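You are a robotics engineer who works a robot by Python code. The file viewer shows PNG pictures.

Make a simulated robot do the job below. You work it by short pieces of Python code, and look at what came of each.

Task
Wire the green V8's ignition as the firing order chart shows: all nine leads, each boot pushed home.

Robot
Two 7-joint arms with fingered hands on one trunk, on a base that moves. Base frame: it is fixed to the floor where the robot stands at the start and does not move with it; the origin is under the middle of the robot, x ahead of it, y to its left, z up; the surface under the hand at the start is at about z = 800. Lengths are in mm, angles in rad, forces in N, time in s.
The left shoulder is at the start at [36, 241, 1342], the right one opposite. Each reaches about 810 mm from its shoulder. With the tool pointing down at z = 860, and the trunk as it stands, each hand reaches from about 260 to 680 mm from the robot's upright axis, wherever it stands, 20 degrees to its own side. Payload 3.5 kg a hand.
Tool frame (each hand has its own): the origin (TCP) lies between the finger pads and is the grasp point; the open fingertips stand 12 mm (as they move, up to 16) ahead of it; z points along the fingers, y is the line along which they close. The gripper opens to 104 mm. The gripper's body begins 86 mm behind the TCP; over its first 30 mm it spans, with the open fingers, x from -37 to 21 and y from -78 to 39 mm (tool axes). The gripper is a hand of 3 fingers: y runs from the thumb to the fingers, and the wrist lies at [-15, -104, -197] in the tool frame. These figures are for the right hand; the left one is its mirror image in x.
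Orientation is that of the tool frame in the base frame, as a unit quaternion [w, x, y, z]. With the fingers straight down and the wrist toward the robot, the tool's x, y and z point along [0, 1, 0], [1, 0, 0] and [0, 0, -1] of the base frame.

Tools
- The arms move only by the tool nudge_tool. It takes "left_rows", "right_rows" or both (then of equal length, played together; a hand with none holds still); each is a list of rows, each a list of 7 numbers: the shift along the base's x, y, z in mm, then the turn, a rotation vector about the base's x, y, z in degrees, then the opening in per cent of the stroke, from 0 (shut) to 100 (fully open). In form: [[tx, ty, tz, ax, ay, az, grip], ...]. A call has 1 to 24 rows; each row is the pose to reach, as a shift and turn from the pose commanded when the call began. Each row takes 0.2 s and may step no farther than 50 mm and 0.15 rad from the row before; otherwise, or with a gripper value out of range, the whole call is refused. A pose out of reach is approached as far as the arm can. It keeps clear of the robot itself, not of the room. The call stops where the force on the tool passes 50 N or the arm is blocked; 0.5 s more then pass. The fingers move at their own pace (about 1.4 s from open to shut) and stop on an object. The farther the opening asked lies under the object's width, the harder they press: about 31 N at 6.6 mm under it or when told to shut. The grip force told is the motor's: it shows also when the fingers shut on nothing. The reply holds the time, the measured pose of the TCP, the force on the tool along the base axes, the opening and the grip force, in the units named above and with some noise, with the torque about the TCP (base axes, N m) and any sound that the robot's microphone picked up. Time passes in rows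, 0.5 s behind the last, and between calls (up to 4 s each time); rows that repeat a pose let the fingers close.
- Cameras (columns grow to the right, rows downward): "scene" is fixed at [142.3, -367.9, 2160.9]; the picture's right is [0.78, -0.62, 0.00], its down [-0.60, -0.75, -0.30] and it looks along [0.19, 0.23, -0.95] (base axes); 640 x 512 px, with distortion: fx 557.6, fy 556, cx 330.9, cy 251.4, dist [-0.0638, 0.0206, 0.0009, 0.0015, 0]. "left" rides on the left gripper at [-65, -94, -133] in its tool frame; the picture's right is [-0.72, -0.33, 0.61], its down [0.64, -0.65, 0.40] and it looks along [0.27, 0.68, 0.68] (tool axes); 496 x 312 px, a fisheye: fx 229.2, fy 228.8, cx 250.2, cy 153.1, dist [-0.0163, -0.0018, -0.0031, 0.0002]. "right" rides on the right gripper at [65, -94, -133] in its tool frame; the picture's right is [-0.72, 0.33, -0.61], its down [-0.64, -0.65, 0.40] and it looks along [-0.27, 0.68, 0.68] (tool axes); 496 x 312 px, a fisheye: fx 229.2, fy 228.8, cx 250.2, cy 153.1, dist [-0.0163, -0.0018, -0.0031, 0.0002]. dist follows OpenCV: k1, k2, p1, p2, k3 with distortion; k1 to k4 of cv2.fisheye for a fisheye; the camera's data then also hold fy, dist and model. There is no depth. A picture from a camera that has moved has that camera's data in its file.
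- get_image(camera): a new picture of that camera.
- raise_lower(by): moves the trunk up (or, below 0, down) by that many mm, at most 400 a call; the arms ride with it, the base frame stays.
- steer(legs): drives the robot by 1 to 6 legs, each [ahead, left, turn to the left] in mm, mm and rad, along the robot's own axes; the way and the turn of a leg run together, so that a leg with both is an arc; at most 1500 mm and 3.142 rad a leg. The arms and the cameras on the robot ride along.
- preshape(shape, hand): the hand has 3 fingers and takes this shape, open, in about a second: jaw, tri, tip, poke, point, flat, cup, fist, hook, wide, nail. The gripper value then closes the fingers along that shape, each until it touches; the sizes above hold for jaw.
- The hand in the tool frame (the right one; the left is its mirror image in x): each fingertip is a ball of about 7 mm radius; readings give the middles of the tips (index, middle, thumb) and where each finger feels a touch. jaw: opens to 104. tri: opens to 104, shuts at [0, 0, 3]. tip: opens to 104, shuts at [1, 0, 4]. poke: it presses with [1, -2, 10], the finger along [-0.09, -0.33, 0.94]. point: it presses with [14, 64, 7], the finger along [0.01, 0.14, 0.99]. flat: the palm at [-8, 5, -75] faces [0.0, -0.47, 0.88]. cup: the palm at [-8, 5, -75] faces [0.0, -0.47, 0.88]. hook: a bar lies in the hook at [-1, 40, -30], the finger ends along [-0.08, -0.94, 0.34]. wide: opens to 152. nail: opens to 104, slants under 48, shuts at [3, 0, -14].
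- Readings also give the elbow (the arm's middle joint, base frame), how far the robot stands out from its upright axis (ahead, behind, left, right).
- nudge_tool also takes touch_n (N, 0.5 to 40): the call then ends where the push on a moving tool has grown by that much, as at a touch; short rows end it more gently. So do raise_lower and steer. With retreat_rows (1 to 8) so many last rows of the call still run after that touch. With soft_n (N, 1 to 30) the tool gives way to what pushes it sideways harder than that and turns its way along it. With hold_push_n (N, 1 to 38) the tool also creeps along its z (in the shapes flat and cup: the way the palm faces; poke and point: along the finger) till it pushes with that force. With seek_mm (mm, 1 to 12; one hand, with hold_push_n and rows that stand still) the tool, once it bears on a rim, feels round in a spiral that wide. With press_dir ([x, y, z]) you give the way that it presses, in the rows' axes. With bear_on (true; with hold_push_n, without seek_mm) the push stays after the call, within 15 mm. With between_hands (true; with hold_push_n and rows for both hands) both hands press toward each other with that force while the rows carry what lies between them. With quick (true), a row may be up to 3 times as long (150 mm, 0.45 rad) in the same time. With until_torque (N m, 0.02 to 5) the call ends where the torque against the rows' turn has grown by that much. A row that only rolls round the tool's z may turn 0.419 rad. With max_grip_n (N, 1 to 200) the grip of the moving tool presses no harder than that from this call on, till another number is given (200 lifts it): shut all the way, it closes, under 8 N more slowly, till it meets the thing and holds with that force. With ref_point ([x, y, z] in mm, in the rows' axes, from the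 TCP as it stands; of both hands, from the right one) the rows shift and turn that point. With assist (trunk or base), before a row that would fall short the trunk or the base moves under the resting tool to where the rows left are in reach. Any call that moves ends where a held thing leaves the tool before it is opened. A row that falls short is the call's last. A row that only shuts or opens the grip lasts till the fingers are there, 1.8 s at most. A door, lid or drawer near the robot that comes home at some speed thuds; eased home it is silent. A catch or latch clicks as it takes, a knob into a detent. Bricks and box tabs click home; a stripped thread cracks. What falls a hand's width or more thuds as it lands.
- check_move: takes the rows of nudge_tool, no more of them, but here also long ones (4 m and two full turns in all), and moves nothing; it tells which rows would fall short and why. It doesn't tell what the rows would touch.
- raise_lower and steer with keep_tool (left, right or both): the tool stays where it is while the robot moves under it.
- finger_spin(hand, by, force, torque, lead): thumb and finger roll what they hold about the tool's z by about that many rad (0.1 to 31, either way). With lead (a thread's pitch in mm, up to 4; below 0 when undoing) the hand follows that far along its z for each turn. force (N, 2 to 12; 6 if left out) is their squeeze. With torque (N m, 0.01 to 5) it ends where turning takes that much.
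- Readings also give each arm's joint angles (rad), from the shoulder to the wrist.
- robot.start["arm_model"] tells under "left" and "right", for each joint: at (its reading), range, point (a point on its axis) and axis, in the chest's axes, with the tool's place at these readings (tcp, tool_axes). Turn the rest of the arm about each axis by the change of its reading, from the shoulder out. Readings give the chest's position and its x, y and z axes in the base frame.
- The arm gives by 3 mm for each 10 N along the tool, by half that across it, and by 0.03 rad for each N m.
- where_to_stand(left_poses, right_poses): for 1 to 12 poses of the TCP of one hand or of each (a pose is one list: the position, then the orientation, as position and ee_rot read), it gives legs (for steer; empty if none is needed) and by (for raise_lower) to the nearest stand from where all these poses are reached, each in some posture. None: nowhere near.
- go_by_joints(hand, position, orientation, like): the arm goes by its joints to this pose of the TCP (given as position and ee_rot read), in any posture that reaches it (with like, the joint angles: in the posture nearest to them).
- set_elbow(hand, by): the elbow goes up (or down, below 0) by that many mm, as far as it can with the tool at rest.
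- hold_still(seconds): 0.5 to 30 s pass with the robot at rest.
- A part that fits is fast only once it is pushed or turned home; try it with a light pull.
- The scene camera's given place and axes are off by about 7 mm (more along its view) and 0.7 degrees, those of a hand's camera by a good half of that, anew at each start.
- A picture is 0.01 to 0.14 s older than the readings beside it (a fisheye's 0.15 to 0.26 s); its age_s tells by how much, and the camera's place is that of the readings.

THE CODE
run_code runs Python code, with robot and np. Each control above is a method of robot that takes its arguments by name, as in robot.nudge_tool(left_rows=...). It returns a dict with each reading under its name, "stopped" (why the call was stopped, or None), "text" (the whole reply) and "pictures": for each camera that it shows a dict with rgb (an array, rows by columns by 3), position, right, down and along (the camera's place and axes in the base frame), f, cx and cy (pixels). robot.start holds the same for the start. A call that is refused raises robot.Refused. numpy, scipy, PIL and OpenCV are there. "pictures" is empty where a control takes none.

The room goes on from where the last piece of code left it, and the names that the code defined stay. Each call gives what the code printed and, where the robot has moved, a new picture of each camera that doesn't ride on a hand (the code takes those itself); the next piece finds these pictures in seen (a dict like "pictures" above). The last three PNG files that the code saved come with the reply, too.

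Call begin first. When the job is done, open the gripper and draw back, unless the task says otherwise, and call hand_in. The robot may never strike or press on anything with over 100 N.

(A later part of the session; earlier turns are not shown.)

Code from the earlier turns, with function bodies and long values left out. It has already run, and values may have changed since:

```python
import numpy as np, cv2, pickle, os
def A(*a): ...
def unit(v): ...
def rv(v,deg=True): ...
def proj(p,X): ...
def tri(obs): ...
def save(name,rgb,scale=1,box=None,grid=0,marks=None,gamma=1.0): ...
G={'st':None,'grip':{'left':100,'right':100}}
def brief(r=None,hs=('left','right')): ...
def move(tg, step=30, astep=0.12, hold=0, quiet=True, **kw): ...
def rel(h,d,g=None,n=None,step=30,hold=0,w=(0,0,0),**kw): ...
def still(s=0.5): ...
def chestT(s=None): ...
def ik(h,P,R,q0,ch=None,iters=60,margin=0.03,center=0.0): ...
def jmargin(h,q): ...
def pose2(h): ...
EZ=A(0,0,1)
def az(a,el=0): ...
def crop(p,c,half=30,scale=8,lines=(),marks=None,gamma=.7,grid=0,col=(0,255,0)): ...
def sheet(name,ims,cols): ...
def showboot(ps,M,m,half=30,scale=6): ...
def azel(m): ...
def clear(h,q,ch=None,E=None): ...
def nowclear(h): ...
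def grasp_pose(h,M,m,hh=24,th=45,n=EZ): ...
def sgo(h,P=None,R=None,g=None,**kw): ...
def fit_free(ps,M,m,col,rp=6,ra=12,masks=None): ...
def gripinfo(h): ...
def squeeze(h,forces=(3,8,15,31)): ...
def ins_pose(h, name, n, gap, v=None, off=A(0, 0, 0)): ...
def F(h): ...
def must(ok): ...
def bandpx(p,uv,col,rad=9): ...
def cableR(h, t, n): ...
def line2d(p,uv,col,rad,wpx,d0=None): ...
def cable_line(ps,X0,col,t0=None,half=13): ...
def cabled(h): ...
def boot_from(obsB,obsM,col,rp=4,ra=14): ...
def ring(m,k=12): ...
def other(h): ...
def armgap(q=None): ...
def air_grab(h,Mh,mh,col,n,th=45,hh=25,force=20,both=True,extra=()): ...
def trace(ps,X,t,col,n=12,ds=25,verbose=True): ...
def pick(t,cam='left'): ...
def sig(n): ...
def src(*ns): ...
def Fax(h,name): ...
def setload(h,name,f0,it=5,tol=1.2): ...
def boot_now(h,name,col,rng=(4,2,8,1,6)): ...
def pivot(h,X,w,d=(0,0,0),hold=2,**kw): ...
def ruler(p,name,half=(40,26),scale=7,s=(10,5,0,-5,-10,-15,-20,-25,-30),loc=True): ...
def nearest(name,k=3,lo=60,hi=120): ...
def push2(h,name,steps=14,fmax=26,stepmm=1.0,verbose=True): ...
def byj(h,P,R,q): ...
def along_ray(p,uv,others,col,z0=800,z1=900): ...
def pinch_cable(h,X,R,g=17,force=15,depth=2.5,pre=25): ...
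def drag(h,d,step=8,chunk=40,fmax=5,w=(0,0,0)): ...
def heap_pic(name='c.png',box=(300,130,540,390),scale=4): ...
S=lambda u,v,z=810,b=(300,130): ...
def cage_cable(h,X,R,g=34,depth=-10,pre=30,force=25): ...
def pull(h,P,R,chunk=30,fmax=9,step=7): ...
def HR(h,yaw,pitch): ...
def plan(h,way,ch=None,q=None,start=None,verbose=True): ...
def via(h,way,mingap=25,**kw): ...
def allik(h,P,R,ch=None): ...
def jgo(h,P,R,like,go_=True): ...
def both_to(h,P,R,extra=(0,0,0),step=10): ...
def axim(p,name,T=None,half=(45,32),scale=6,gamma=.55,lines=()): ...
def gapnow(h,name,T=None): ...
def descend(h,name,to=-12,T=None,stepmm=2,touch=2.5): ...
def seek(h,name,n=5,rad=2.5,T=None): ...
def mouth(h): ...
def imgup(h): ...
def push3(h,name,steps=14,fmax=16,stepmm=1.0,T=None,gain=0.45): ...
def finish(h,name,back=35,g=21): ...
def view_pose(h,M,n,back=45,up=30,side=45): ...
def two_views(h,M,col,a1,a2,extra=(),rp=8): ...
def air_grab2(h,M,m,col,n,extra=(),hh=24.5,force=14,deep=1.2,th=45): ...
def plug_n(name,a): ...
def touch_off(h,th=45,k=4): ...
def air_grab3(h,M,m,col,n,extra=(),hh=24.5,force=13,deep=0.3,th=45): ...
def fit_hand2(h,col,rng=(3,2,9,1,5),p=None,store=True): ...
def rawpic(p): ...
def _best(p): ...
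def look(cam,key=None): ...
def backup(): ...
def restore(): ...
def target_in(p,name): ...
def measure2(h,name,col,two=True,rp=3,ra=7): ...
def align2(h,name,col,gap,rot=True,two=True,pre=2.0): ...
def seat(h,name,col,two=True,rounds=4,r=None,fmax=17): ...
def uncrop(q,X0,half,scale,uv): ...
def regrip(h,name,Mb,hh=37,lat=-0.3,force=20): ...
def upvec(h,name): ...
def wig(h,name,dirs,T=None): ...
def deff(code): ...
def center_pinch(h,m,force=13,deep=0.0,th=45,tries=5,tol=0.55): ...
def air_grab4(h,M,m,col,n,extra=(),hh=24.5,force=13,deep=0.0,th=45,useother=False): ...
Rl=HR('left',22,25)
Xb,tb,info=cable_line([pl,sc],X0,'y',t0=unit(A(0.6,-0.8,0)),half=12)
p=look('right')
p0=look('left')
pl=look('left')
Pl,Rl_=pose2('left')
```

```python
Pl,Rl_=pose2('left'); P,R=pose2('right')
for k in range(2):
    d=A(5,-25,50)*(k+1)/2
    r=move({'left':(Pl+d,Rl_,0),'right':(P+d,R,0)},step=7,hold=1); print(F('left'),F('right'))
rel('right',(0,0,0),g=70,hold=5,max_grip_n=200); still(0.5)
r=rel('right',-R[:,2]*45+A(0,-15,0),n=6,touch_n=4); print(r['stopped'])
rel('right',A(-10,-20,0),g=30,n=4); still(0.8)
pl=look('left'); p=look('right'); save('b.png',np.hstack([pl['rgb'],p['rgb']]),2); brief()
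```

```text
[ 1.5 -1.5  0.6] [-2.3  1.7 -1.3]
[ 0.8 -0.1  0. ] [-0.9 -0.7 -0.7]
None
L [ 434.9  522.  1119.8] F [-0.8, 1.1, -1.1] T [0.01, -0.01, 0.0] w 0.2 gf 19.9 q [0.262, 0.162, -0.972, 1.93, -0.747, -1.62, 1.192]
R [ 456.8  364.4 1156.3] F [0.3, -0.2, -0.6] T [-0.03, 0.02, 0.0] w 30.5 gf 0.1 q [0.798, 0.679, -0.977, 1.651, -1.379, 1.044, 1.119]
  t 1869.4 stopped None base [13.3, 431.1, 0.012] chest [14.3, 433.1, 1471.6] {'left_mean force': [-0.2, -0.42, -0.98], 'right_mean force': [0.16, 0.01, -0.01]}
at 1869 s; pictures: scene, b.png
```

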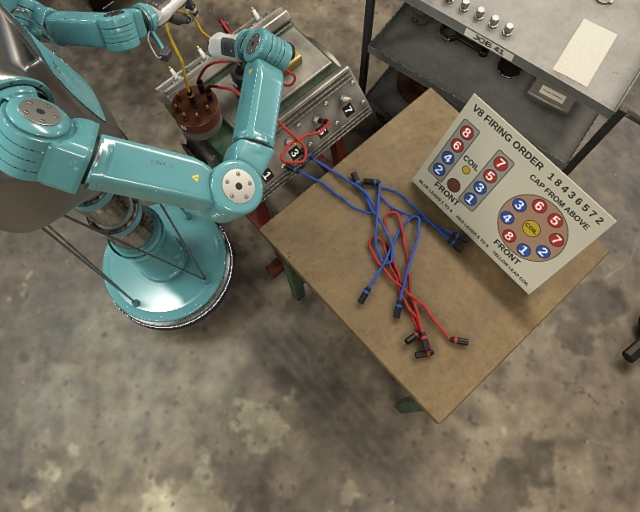

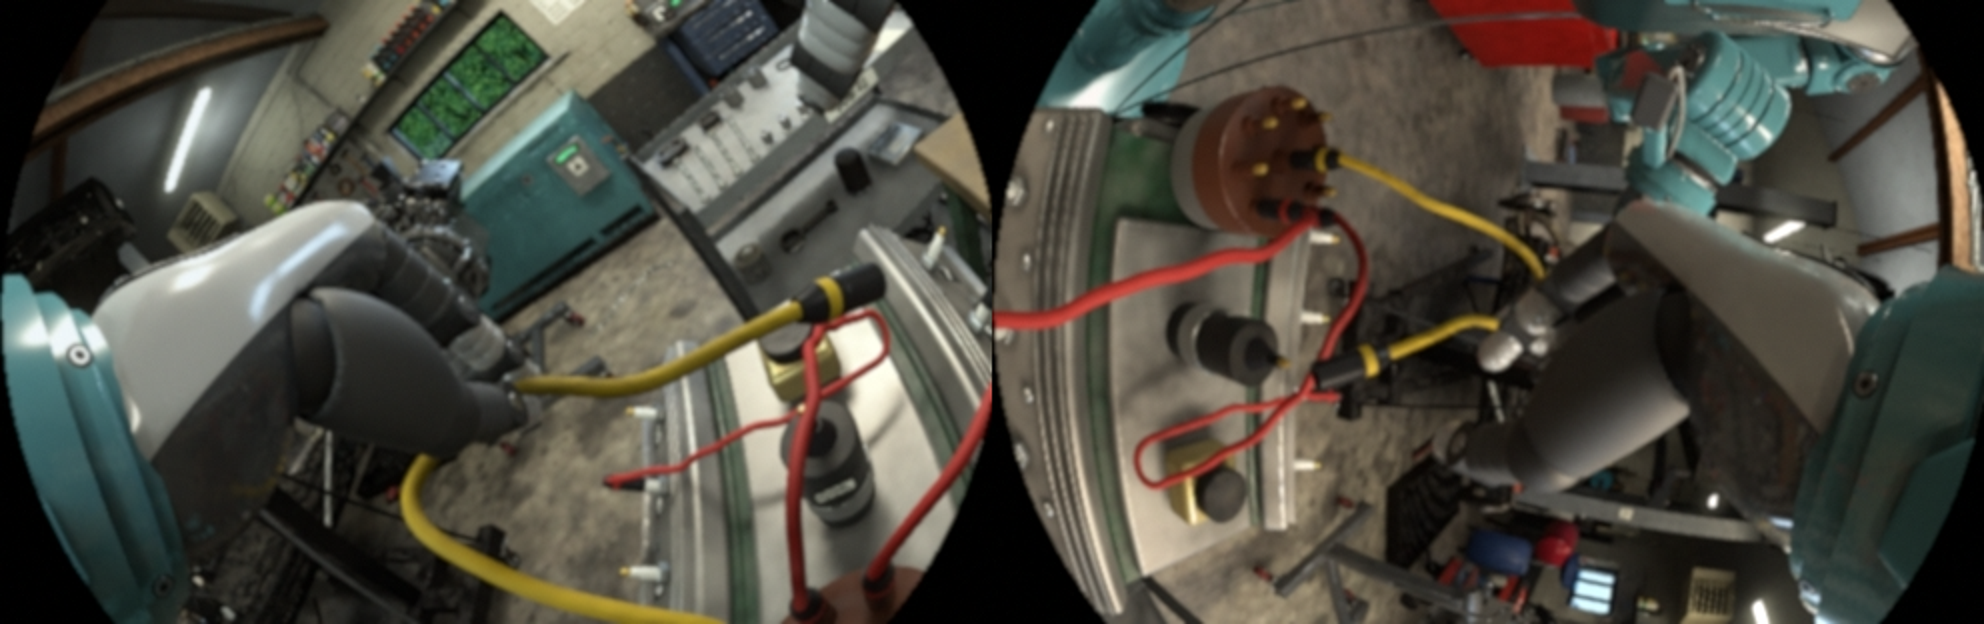

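```python
B,e=tri([(pl,bandpx(pl,(415,148),'y')),(p,bandpx(p,((1372-992)/2,180),'y'))]); print(B,e)
m0=unit(A(0.3,-0.6,-0.75))
Mb,mb,scr=fit_free([pl,p],B+m0*30,m0,'y',rp=7,ra=20)[:3]; print(Mb,azel(mb),scr)
sheet('a.png',showboot([pl,p],Mb,mb,half=30,scale=9),2)
ql=A(*G['st']['left_joint angles']); qr=A(*G['st']['right_joint angles']); ch=chestT()
Pl,Rl=pose2('left')
for yaw,pitch,roll in [(22,25,25),(22,25,40),(10,35,40),(22,45,40),(5,45,45),(0,25,45)]:
    R_=rv(az(yaw)*roll)@HR('left',yaw,pitch)
    for X,gap in ((A(465,490,1160),40),(A(465,490,1105),-17)):
        q,e1,e2=ik('left',X,R_,ql,ch,iters=80,center=0.05)
        o=[]
        for a in (215,235):
            Pi,Ri=ins_pose('right','coil',az(a),gap,v=A(24,-.5,45,-.8,0)); q2,f1,f2=ik('right',Pi,Ri,qr,ch,iters=80,center=0.05)
            o.append((round(f1),armgap({'left':q,'right':q2})))
        print(yaw,pitch,roll,round(e1),round(float(jmargin('left',q).min()),2),q.round(1),o)
```

```text
[ 462.6   406.91 1075.53] [[-1.65 -1.43]
 [-2.04 -2.33]]
[ 472.8   385.99 1056.74] (291.7, -30.0) 27.18259980694941
22 25 25 0 0.2 [ 0.4 -0.2 -0.9  1.6 -1.  -1.7  0.7] [(0, (18, 'cam', 'wrist')), (0, (48, 'cam', 'fore'))]
22 25 25 0 0.25 [ 0.4 -0.2 -0.9  1.5 -0.9 -1.7  0.9] [(0, (16, 'cam', 'fore')), (0, (36, 'cam', 'fore'))]
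22 25 40 0 0.14 [ 0.4 -0.3 -0.9  1.4 -1.1 -1.8  0.6] [(0, (5, 'cam', 'wrist')), (0, (45, 'cam', 'wrist'))]
22 25 40 0 0.17 [ 0.4 -0.2 -1.   1.2 -1.  -1.7  0.8] [(0, (5, 'cam', 'wrist')), (0, (32, 'wrist', 'fore'))]
10 35 40 0 0.37 [ 0.3 -0.  -1.   1.7 -1.  -1.5  0.5] [(0, (45, 'palm', 'wrist')), (0, (58, 'palm', 'wrist'))]
10 35 40 0 0.39 [ 0.3 -0.  -1.1  1.5 -1.  -1.5  0.7] [(0, (47, 'palm', 'wrist')), (0, (59, 'palm', 'wrist'))]
22 45 40 0 0.31 [ 0.3 -0.1 -1.   1.5 -1.2 -1.6  0.7] [(0, (36, 'palm', 'wrist')), (0, (53, 'palm', 'wrist'))]
22 45 40 0 0.31 [ 0.3 -0.1 -1.1  1.3 -1.2 -1.5  0.9] [(0, (37, 'cam', 'wrist')), (0, (54, 'palm', 'wrist'))]
5 45 45 0 0.54 [ 0.3  0.1 -1.2  1.8 -1.1 -1.4  0.6] [(0, (42, 'palm', 'wrist')), (0, (58, 'palm', 'palm'))]
5 45 45 0 0.53 [ 0.3  0.1 -1.2  1.6 -1.1 -1.4  0.8] [(0, (43, 'palm', 'wrist')), (0, (60, 'palm', 'palm'))]
0 25 45 0 0.37 [ 0.4 -0.  -1.   1.7 -0.9 -1.6  0.4] [(0, (42, 'palm', 'wrist')), (0, (52, 'palm', 'wrist'))]
0 25 45 0 0.4 [ 0.4 -0.  -1.1  1.6 -0.9 -1.5  0.5] [(0, (44, 'palm', 'wrist')), (0, (53, 'palm', 'wrist'))]
at 1869 s; pictures: a.png
```

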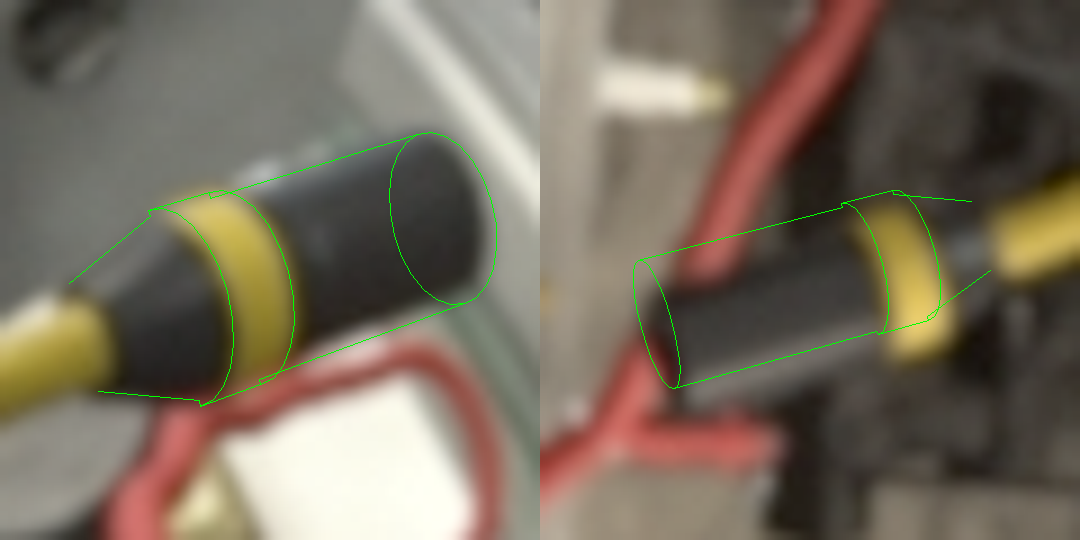

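```python
for yaw,pitch,roll in [(22,25,45),(22,45,45),(22,60,45),(22,60,55),(35,60,50),(10,60,50),(22,75,50)]:
    R_=rv(az(yaw)*roll)@HR('left',yaw,pitch); a0=yaw-96
    el=-24-0.8*roll; X=A(440,520,1140)
    Mx=X+154*az(a0,el); mx=az(a0+5,el-4)
    q,e1,e2=ik('left',X,R_,ql,ch,iters=80,center=0.05); o=[]
    for a in (205,225,240):
        Pg,Rg=grasp_pose('right',Mx,mx,hh=24.5,th=45,n=az(a)); q2,f1,f2=ik('right',Pg,Rg,qr,ch,iters=80,center=0.05)
        o.append((a,round(f1),armgap({'left':q,'right':q2})))
    print(yaw,pitch,roll,round(e1),round(float(jmargin('left',q).min()),2),q.round(1),Mx.round(),o,min(clear('left',q,ch).values()))
```

```text
22 25 45 0 0.19 [ 0.3 -0.2 -0.9  1.5 -1.2 -1.7  0.5] [ 461.  446. 1007.] [(205, 0, (-65, 'wrist', 'wrist')), (225, 0, (-34, 'wrist', 'wrist')), (240, 0, (-12, 'palm', 'wrist'))] 158
22 45 45 0 0.38 [ 0.2 -0.  -1.   1.6 -1.3 -1.5  0.6] [ 461.  446. 1007.] [(205, 0, (-35, 'wrist', 'wrist')), (225, 0, (-14, 'palm', 'wrist')), (240, 0, (-8, 'palm', 'wrist'))] 114
22 60 45 0 0.54 [ 0.2  0.1 -1.2  1.6 -1.4 -1.4  0.8] [ 461.  446. 1007.] [(205, 0, (-21, 'palm', 'wrist')), (225, 0, (-10, 'palm', 'wrist')), (240, 0, (-2, 'palm', 'wrist'))] 78
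22 60 55 0 0.54 [ 0.2  0.1 -1.2  1.6 -1.4 -1.4  0.6] [456. 465. 997.] [(205, 0, (-22, 'palm', 'wrist')), (225, 0, (-12, 'palm', 'wrist')), (240, 0, (-2, 'palm', 'wrist'))] 74
35 60 50 0 0.35 [ 0.2 -0.1 -1.1  1.4 -1.5 -1.6  0.7] [ 473.  461. 1002.] [(205, 0, (-32, 'wrist', 'wrist')), (225, 0, (-17, 'palm', 'wrist')), (240, 0, (-10, 'palm', 'wrist'))] 76
10 60 50 0 0.69 [ 0.3  0.3 -1.3  1.8 -1.3 -1.3  0.7] [ 445.  453. 1002.] [(205, 0, (-15, 'palm', 'wrist')), (225, 0, (-4, 'palm', 'wrist')), (240, 0, (9, 'palm', 'wrist'))] 80
22 75 50 0 0.66 [ 0.3  0.3 -1.3  1.6 -1.5 -1.3  0.9] [ 459.  455. 1002.] [(205, 0, (-17, 'palm', 'wrist')), (225, 0, (-4, 'palm', 'wrist')), (240, 0, (11, 'palm', 'wrist'))] 47
at 1869 s; pictures: none, as the robot has not moved
```

```python
Xc0=Mb-mb*62; t=unit(A(0.3,-0.85,-0.42))
Xc1,tc,info=cable_line([pl,p],Xc0,'y',t0=t,half=10); print(Xc0,Xc1,tc,info)
up=unit(EZ-tc*(tc@EZ)); side=np.cross(tc,up); print(up,side)
for a in (0,-25,25):
  n=up*np.cos(np.radians(a))+side*np.sin(np.radians(a))
  for s in (1,-1):
    R_=cableR('right',s*tc,n); print(a,s,n.round(2),'y',R_[:,1].round(2),end=' ')
    plan('right',[(Xc1+n*60,R_),(Xc1-n*8,R_)])
```

```text
[ 452.95  435.9  1087.69] [ 458.99  437.94 1078.99] [ 0.14 -0.98 -0.14] {'sc': [0.95, 0.56], 'cond': 0.23, 'res': array([0., 0.])}
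[ 0.02 -0.13  0.99] [-0.99 -0.14 -0.  ]
0 1 [ 0.02 -0.13  0.99] y [-0.99 -0.14 -0.  ] right path fails in leg 0 [ 460.  430. 1138.] [ 1.34 -0.37 -1.63  0.05 -1.29  1.92  0.3 ]
0 -1 [ 0.02 -0.13  0.99] y [0.99 0.14 0.  ] right path fails in leg 0 [ 460.  418. 1142.] [ 0.25 -0.03 -0.34  1.91 -2.84  1.35  2.98]
-25 1 [ 0.44 -0.06  0.9 ] y [-0.89 -0.18  0.42] right path fails in leg 0 [ 476.  411. 1141.] [ 1.27  0.02 -1.39  0.54 -1.11  1.88  0.65]
-25 -1 [ 0.44 -0.06  0.9 ] y [ 0.89  0.18 -0.42] right path fails in leg 0 [ 480.  423. 1137.] [ 0.59 -0.15 -0.29  1.47 -2.84  1.67  2.98]
25 1 [-0.4  -0.18  0.9 ] y [-0.91 -0.07 -0.42] right path: margin 0.48 clear 135 armgap 2 [ 1.2  0.1 -1.6  1.1 -1.6  1.4  0.9]
25 -1 [-0.4  -0.18  0.9 ] y [0.91 0.07 0.42] right path fails in leg 0 [ 439.  416. 1137.] [-0.22 -0.38 -0.14  2.06 -2.84  0.83  2.36]
at 1869 s; pictures: none, as the robot has not moved
```

```python
P,R=pose2('right'); via('right',[(P+A(-10,-60,-20),R)])
Pl,Rl=pose2('left')
R1=rv(az(22)*20)@HR('left',22,30); R2=rv(az(22)*42)@HR('left',22,35)
plan('left',[(A(428,545,1125),R1),(A(420,560,1095),R2)])
ok=pull('left',A(428,545,1125),R1,chunk=12,fmax=3)
ok=ok and pull('left',A(420,560,1095),R2,chunk=15,fmax=3)
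still(0.6); pl=look('left'); p=look('right'); save('b.png',np.hstack([pl['rgb'],p['rgb']]),2); brief()
```

```text
right path: margin 0.87 clear 227 armgap 84 [ 0.7  0.8 -0.9  1.6 -1.3  1.1  0.9]
left path: margin 0.33 clear 93 armgap 89 [ 0.2  0.1 -1.   1.6 -1.2 -1.6  0.7]
[ 433.  530. 1120.] [-0.6 -0.7 -1.3] [-0.4 -0.  -0.3] sp 6.7  188
[ 430.  538. 1124.] [-0.6 -0.5 -1.1] [-0.3 -0.2 -0.3] sp 6.7  178
[ 427.  544. 1124.] [-0.9 -1.  -1.3] [-0.4 -0.2 -0.1] sp 6.7  165
[ 424.  551. 1116.] [-0.7 -1.4 -0.8] [-0.  -0.   0.1] sp 6.7  142
[ 423.  555. 1105.] [-0.5 -1.1 -1. ] [-0.   0.1 -0.1] sp 6.7  116
[ 419.  561. 1095.] [-0.5 -0.8 -1.3] [ 0.  -0.4  0.2] sp 7.2  93
L [ 419.1  559.9 1095. ] F [-0.3, -0.6, -0.1] T [0.01, -0.07, 0.02] w 0.2 gf 20.2 q [0.372, 0.141, -1.222, 1.637, -0.953, -1.812, 0.808]
R [ 447.   306.1 1135.1] F [-0.9, -0.4, -0.6] T [0.01, 0.01, -0.01] w 30.5 gf 0.1 q [0.705, 0.806, -0.922, 1.642, -1.276, 1.073, 0.949]
  t 1877.3 stopped None base [13.3, 431.1, 0.012] chest [14.3, 433.0, 1471.3] {'left_mean force': [-0.36, -1.34, -0.46], 'right_mean force': [0.05, -0.54, 0.02]}
at 1877 s; pictures: scene, b.png
```

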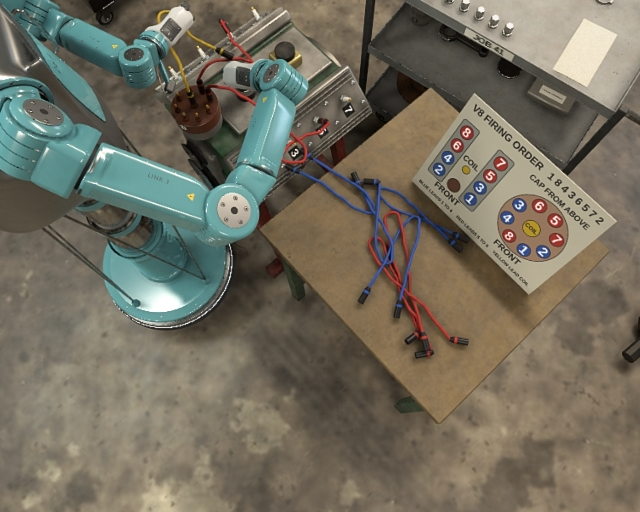

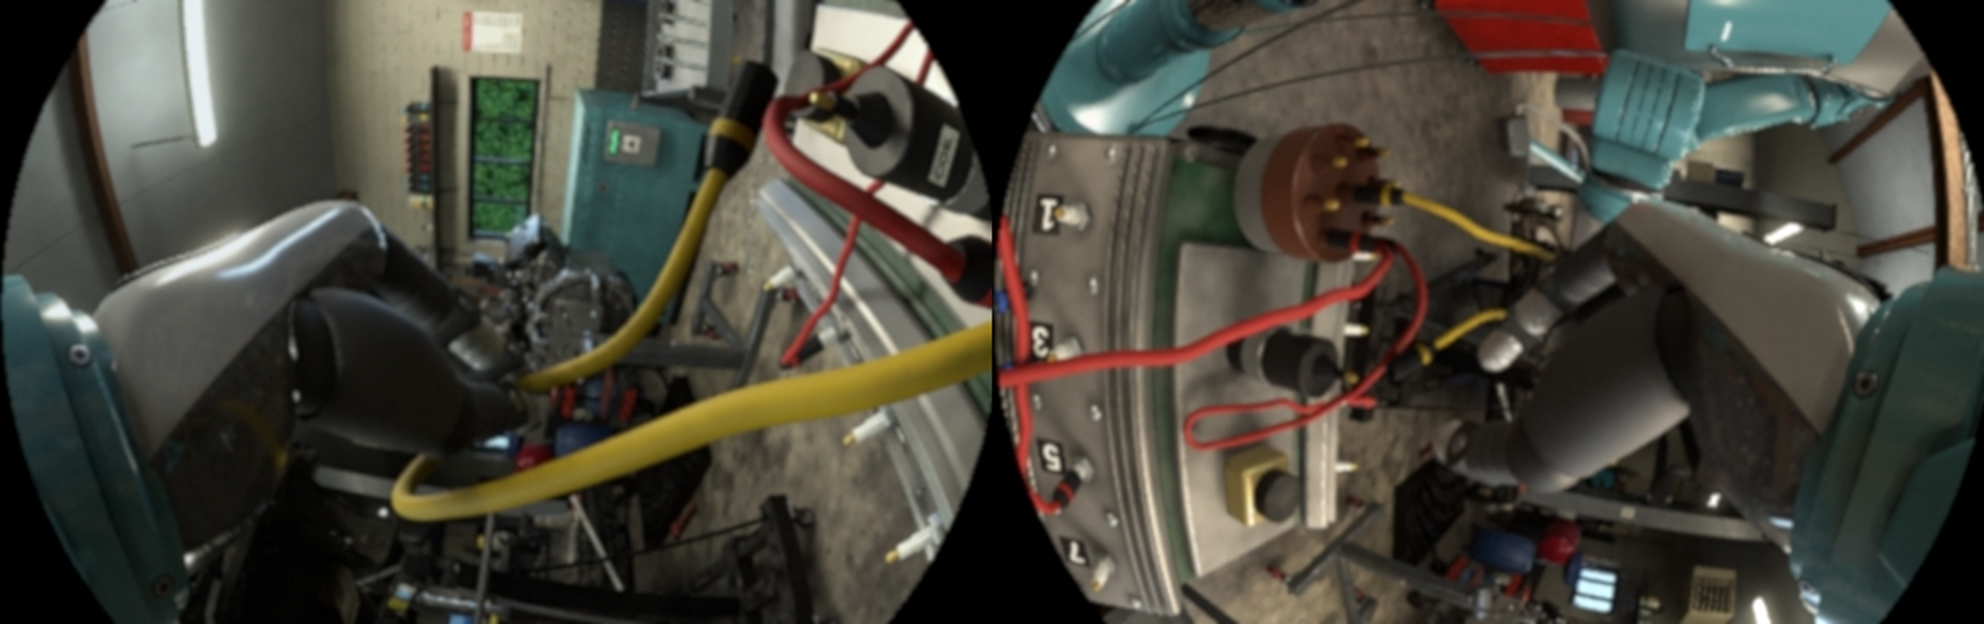

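```python
print(pl['position'], nowclear('left'))
B,e=tri([(pl,bandpx(pl,(366,66),'y')),(p,bandpx(p,((1425-992)/2,177),'y'))]); print(B,e)
m0=unit(A(0.4,-0.6,-0.65))
Mb,mb,scr=fit_free([pl,p],B+m0*30,m0,'y',rp=7,ra=20)[:3]; print(Mb,azel(mb),scr)
sheet('a.png',showboot([pl,p],Mb,mb,half=30,scale=9),2)
```

```text
[ 312.89  425.49 1092.04] {'upper': 300, 'fore': 164, 'wrist': 138, 'cam': 93, 'palm': 149}
[ 443.63  459.37 1037.73] [[-2.7   0.51]
 [-6.1  -2.72]]
[ 464.75  442.92 1021.69] (312.2, -24.3) 18.635604430512284
at 1877 s; pictures: a.png
```

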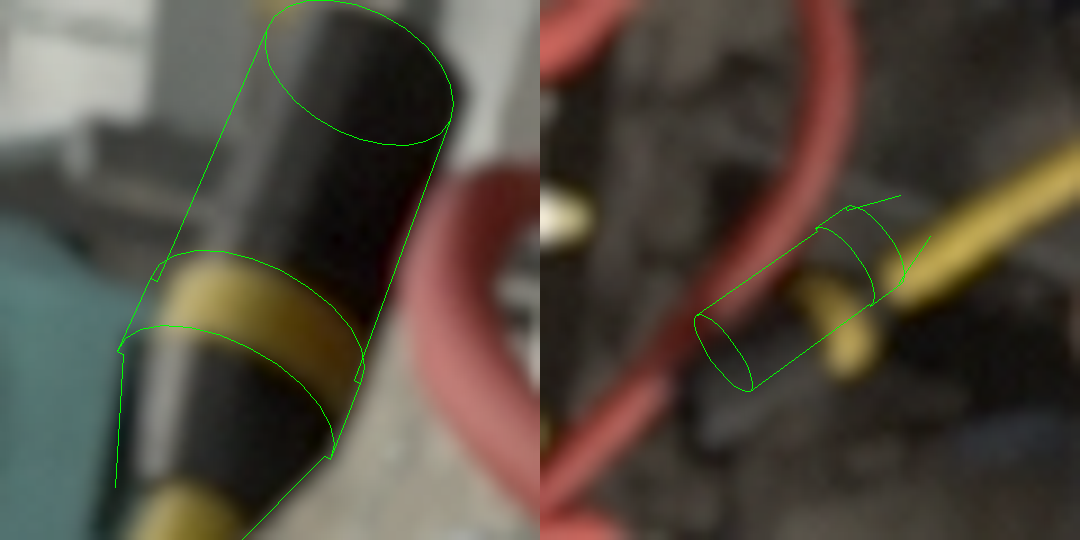

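```python
Pl,Rl=pose2('left')
ok=pull('left',Pl+A(-22,16,-10),Rl,chunk=15,fmax=3)
still(0.8); pl=look('left'); p=look('right'); save('b.png',np.hstack([pl['rgb'],p['rgb']]),2); brief()
```

```text
[ 409.  569. 1091.] [-0.4 -0.6  0. ] [-0.  -0.2  0.2] sp 6.5  92
[ 397.  578. 1086.] [-0.5 -0.9 -1.1] [ 0.3  0.1 -0. ] sp 6.5  89
L [ 397.1  578.5 1085.2] F [0.0, -1.0, -0.4] T [0.02, -0.04, 0.04] w 0.2 gf 20.3 q [0.316, 0.206, -1.237, 1.709, -0.983, -1.827, 0.827]
R [ 447.   306.1 1135.1] F [-0.5, 0.3, -0.6] T [0.02, 0.04, 0.0] w 30.5 gf 0.0 q [0.705, 0.806, -0.922, 1.642, -1.276, 1.073, 0.949]
  t 1880.8 stopped None base [13.3, 431.1, 0.012] chest [14.4, 433.0, 1471.3] {'left_mean force': [-0.38, -1.32, -0.81], 'right_mean force': [-0.02, -0.29, -0.14]}
at 1881 s; pictures: scene, b.png
```

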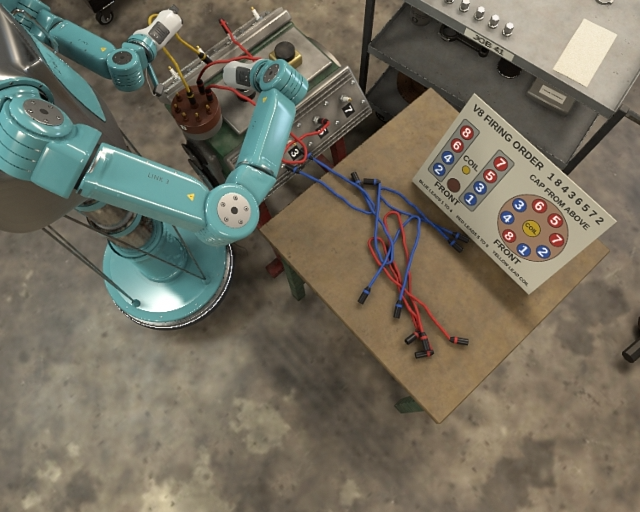

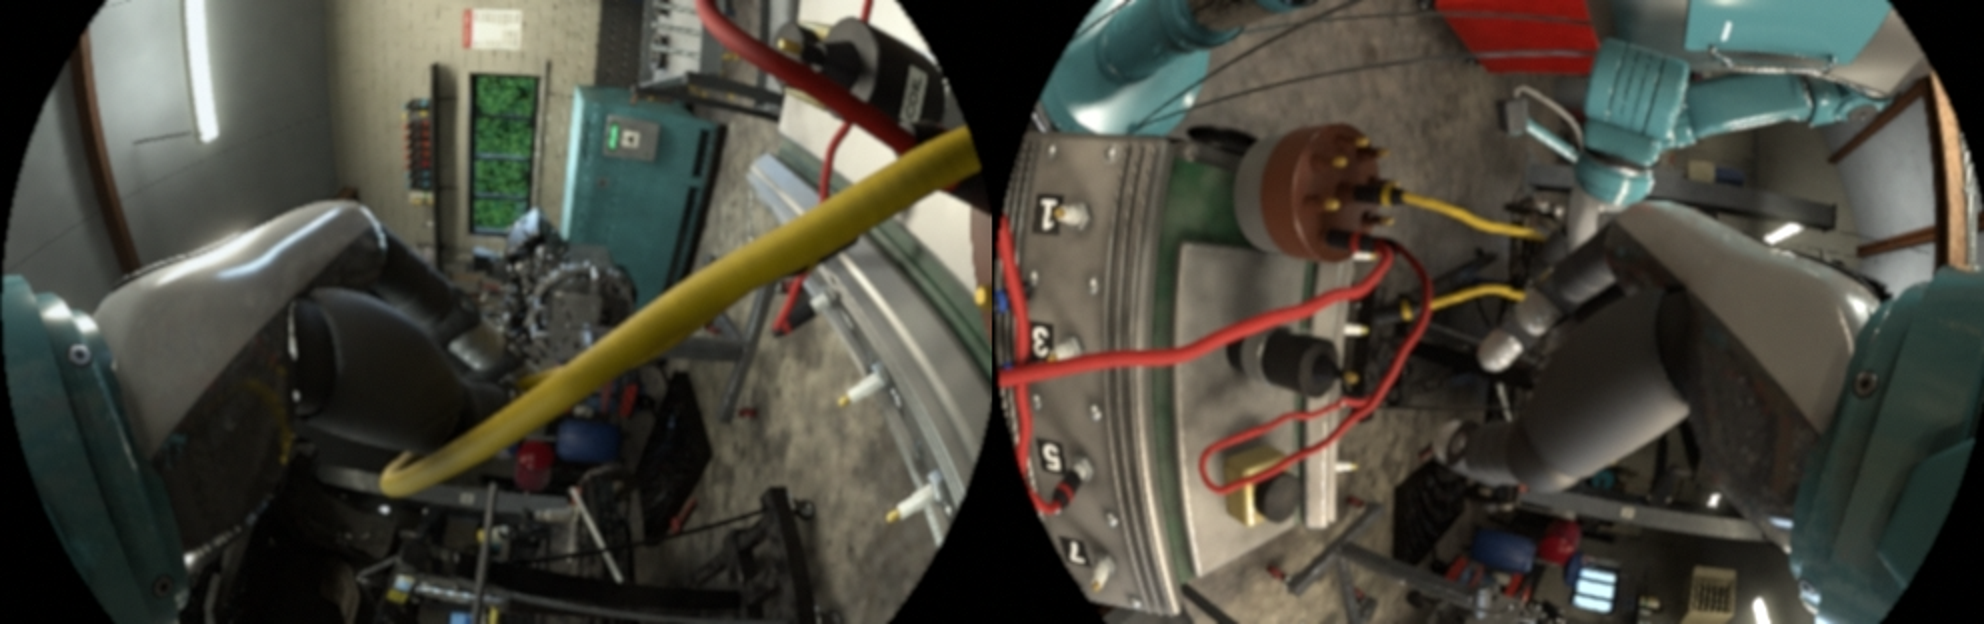

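```python
sc=look('scene'); save('a.png',sc['rgb'],8,box=(160,10,260,110),grid=10); save('b.png',p['rgb'],6,box=(160,110,290,200),grid=10,gamma=0.6)
print(tri([(sc,bandpx(sc,(201,54),'y',rad=4)),(p,bandpx(p,((1407-992)/2,154),'y',rad=5))]))
```

```text
(array([428.5 , 509.64, 985.07]), array([[ 0.51, -0.65],
       [-0.15, -0.59]]))
at 1881 s; pictures: a.png, b.png
```

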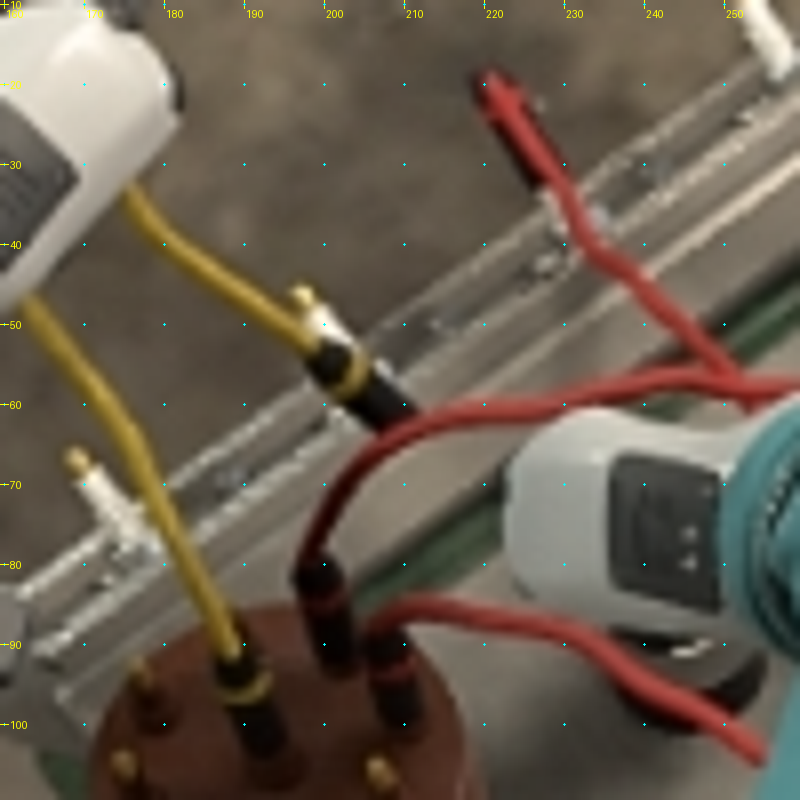

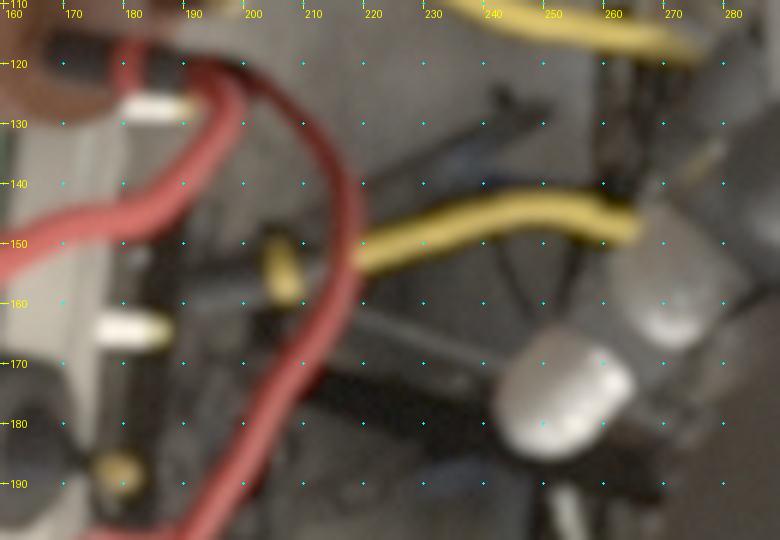

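```python
Pl,Rl=pose2('left')
R1=rv(az(22)*28)@HR('left',22,28)
ok=pull('left',Pl+A(0,-8,-45),R1,chunk=15,fmax=3); print(look('left')['position'])
r=rel('left',(0,0,0),g=100,hold=7,max_grip_n=200); print(r.get('heard'))
Pl,Rl=pose2('left')
r=rel('left',unit(-Rl[:,2]+0.6*EZ)*70,n=8,touch_n=4); print(r['stopped'],r.get('heard'))
still(0.8); pl=look('left'); p=look('right'); save('b.png',np.hstack([pl['rgb'],p['rgb']]),2); brief()
```

```text
[ 397.  575. 1075.] [-0.3 -0.8 -0.4] [ 0.4 -0.1 -0.2] sp 6.5  87
[ 398.  575. 1063.] [-0.2 -0.6 -0.4] [-0.2 -0.1 -0.2] sp 6.5  84
[ 396.  573. 1053.] [-0.4  0.4 -0. ] [-0.4  0.3  0.4] sp 6.5  84
[ 397.  572. 1041.] [ 0.1 -0.2 -0.2] [-0.1  0.3  0. ] sp 6.5  79
[ 299.59  433.43 1073.09]
None
None None
L [ 383.8  545.2 1102.8] F [0.3, 0.1, 0.0] T [0.01, 0.03, 0.01] w 103.4 gf 0.1 q [0.274, 0.14, -1.161, 1.833, -0.934, -1.868, 0.904]
R [ 447.   306.3 1135.2] F [-0.3, -0.6, -0.8] T [-0.01, -0.01, 0.03] w 30.5 gf 0.1 q [0.705, 0.806, -0.922, 1.642, -1.276, 1.073, 0.948]
  t 1891.8 stopped None base [13.3, 431.1, 0.012] chest [14.4, 433.2, 1471.8] {'left_mean force': [-0.25, -0.12, -0.15], 'right_mean force': [-0.02, 0.0, 0.24]}
at 1892 s; pictures: scene, b.png
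```

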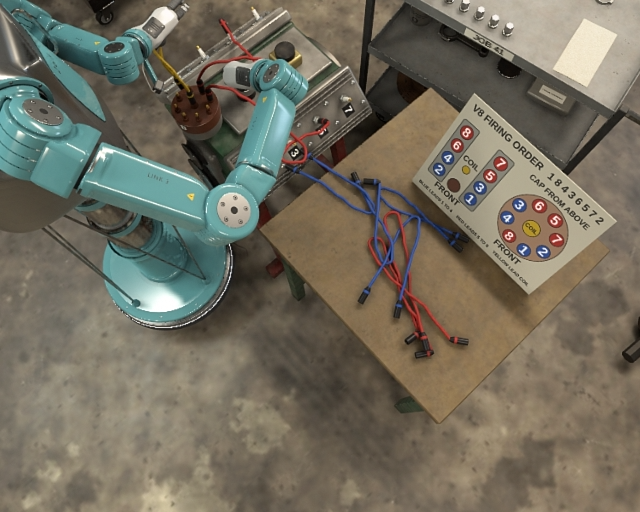

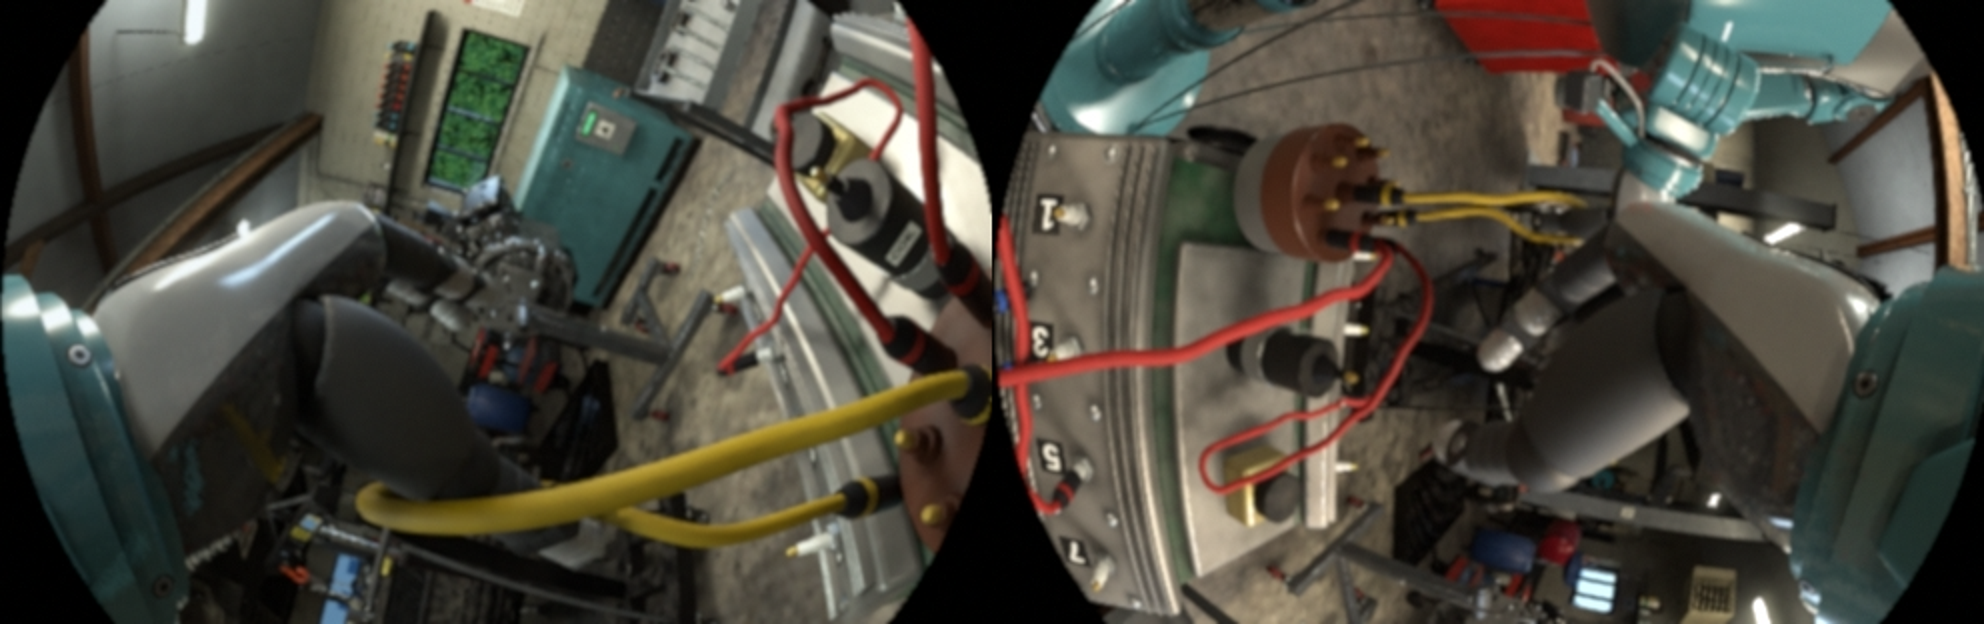

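```python
Pl,Rl=pose2('left'); print(Rl.round(2))
R1=HR('left',0,5)
plan('left',[(Pl+A(-15,15,-15),R1)])
must(sgo('left',Pl+A(-15,15,-15),R1,g=55,step=10)); print(F('left'))
still(0.8); pl=look('left'); p=look('right'); save('b.png',np.hstack([pl['rgb'],p['rgb']]),2); brief()
```

```text
[[-0.33  0.9   0.28]
 [ 0.82  0.13  0.56]
 [ 0.47  0.42 -0.78]]
left path: margin 0.28 clear 173 armgap 139 [ 0.   0.3 -0.6  2.2 -0.2 -1.5  0.7]
[ 0.6 -0.1 -1. ]
L [ 367.4  562.1 1088.5] F [0.3, -2.1, -0.9] T [0.02, -0.03, 0.07] w 57.5 gf 0.1 q [0.126, 0.454, -0.777, 2.232, -0.152, -1.491, 0.866]
R [ 447.1  306.1 1135.1] F [0.9, -0.8, 0.0] T [-0.01, 0.0, 0.0] w 30.5 gf 0.0 q [0.705, 0.806, -0.922, 1.642, -1.276, 1.073, 0.948]
  t 1895.8 stopped None base [13.3, 431.1, 0.012] chest [14.4, 433.0, 1471.8] {'left_mean force': [0.15, -1.26, -0.75], 'right_mean force': [0.03, 0.07, -0.06]}
at 1897 s; pictures: scene, b.png
```

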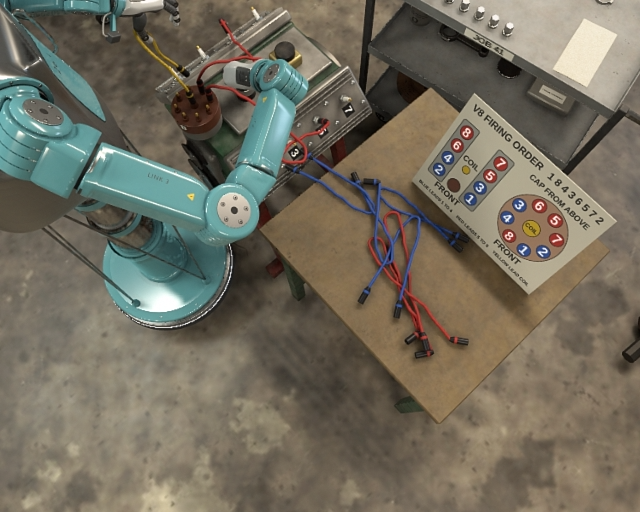

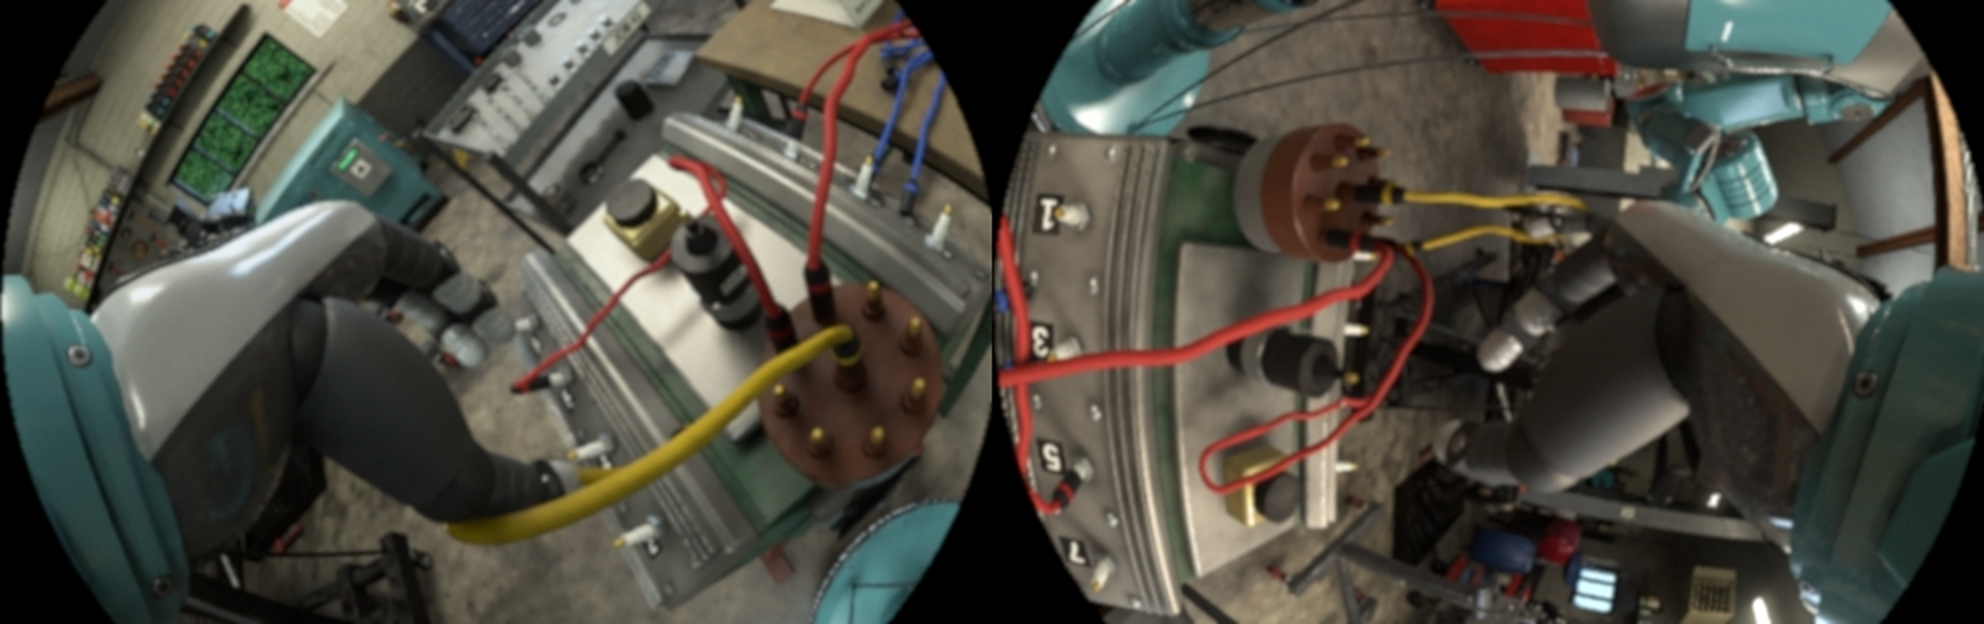

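```python
r=rel('left',(0,-25,10),n=5,hold=2); print(F('left'),r.get('heard'))
r=rel('left',(0,-15,25),n=5,hold=2); print(F('left'),r.get('heard'))
still(0.5); p1=look('left')
r=rel('left',(0,0,35),n=5,hold=2,touch_n=3); print(F('left'),r.get('heard'))
still(0.8); pl=look('left'); p=look('right'); save('b.png',np.hstack([p1['rgb'],pl['rgb']]),2); brief()
```

```text
[-0.36  0.15 -0.16] None
[-0.18  0.29 -0.29] None
[-0.12  0.11 -0.09] None
L [ 368.5  523.  1158. ] F [0.2, 0.5, 0.1] T [-0.02, 0.01, 0.0] w 57.8 gf 0.0 q [0.278, 0.281, -0.815, 2.321, -0.159, -1.794, 0.792]
R [ 447.   306.3 1135.2] F [-0.9, 0.9, 0.0] T [-0.01, 0.02, -0.01] w 30.5 gf 0.1 q [0.705, 0.806, -0.922, 1.642, -1.276, 1.073, 0.949]
  t 1904.4 stopped None base [13.3, 431.1, 0.012] chest [14.4, 433.2, 1471.5] {'left_mean force': [0.0, 0.09, -0.11], 'right_mean force': [-0.01, 0.21, -0.01]}
at 1904 s; pictures: scene, b.png
```

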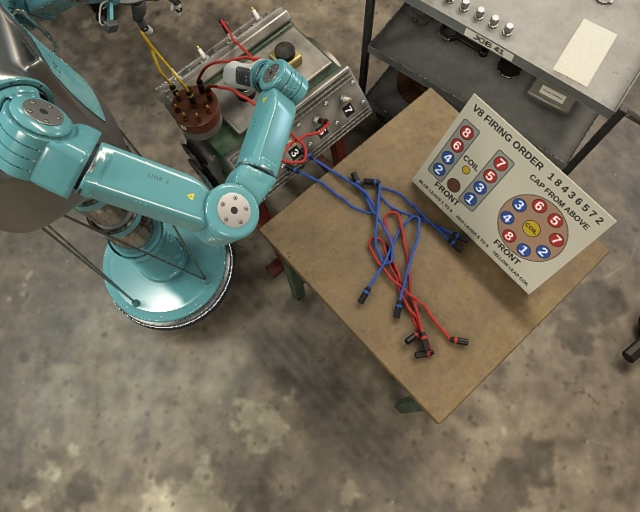

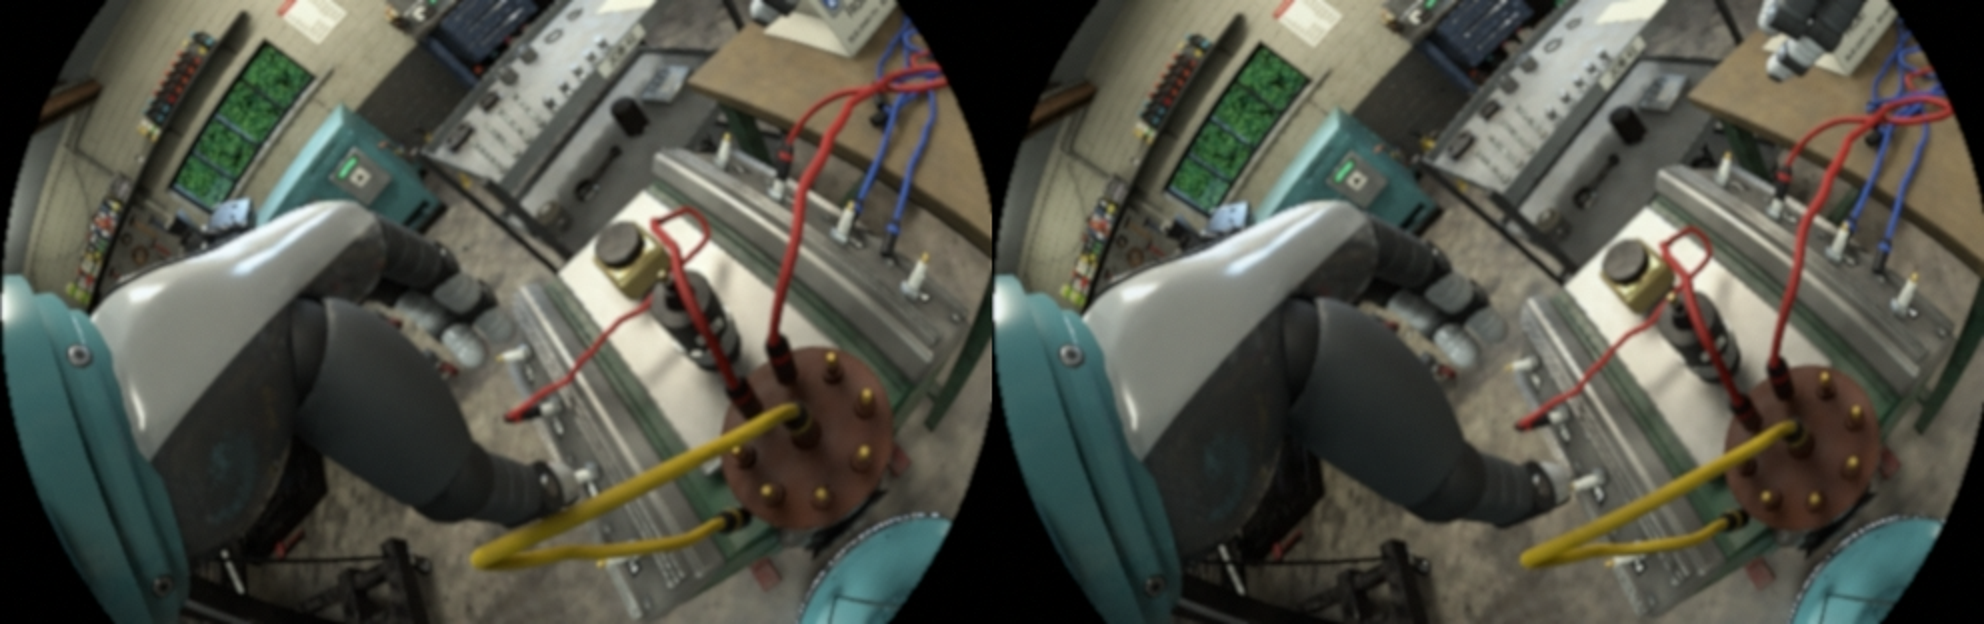

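```python
sc=look('scene'); save('a.png',sc['rgb'],8,box=(125,10,225,110),grid=10); save('b.png',p['rgb'],5,box=(170,70,330,160),grid=10,gamma=0.6); save('c.png',pl['rgb'],5,box=(240,190,430,312),grid=10,gamma=0.7)
```

```text
at 1904 s; pictures: a.png, b.png, c.png
```

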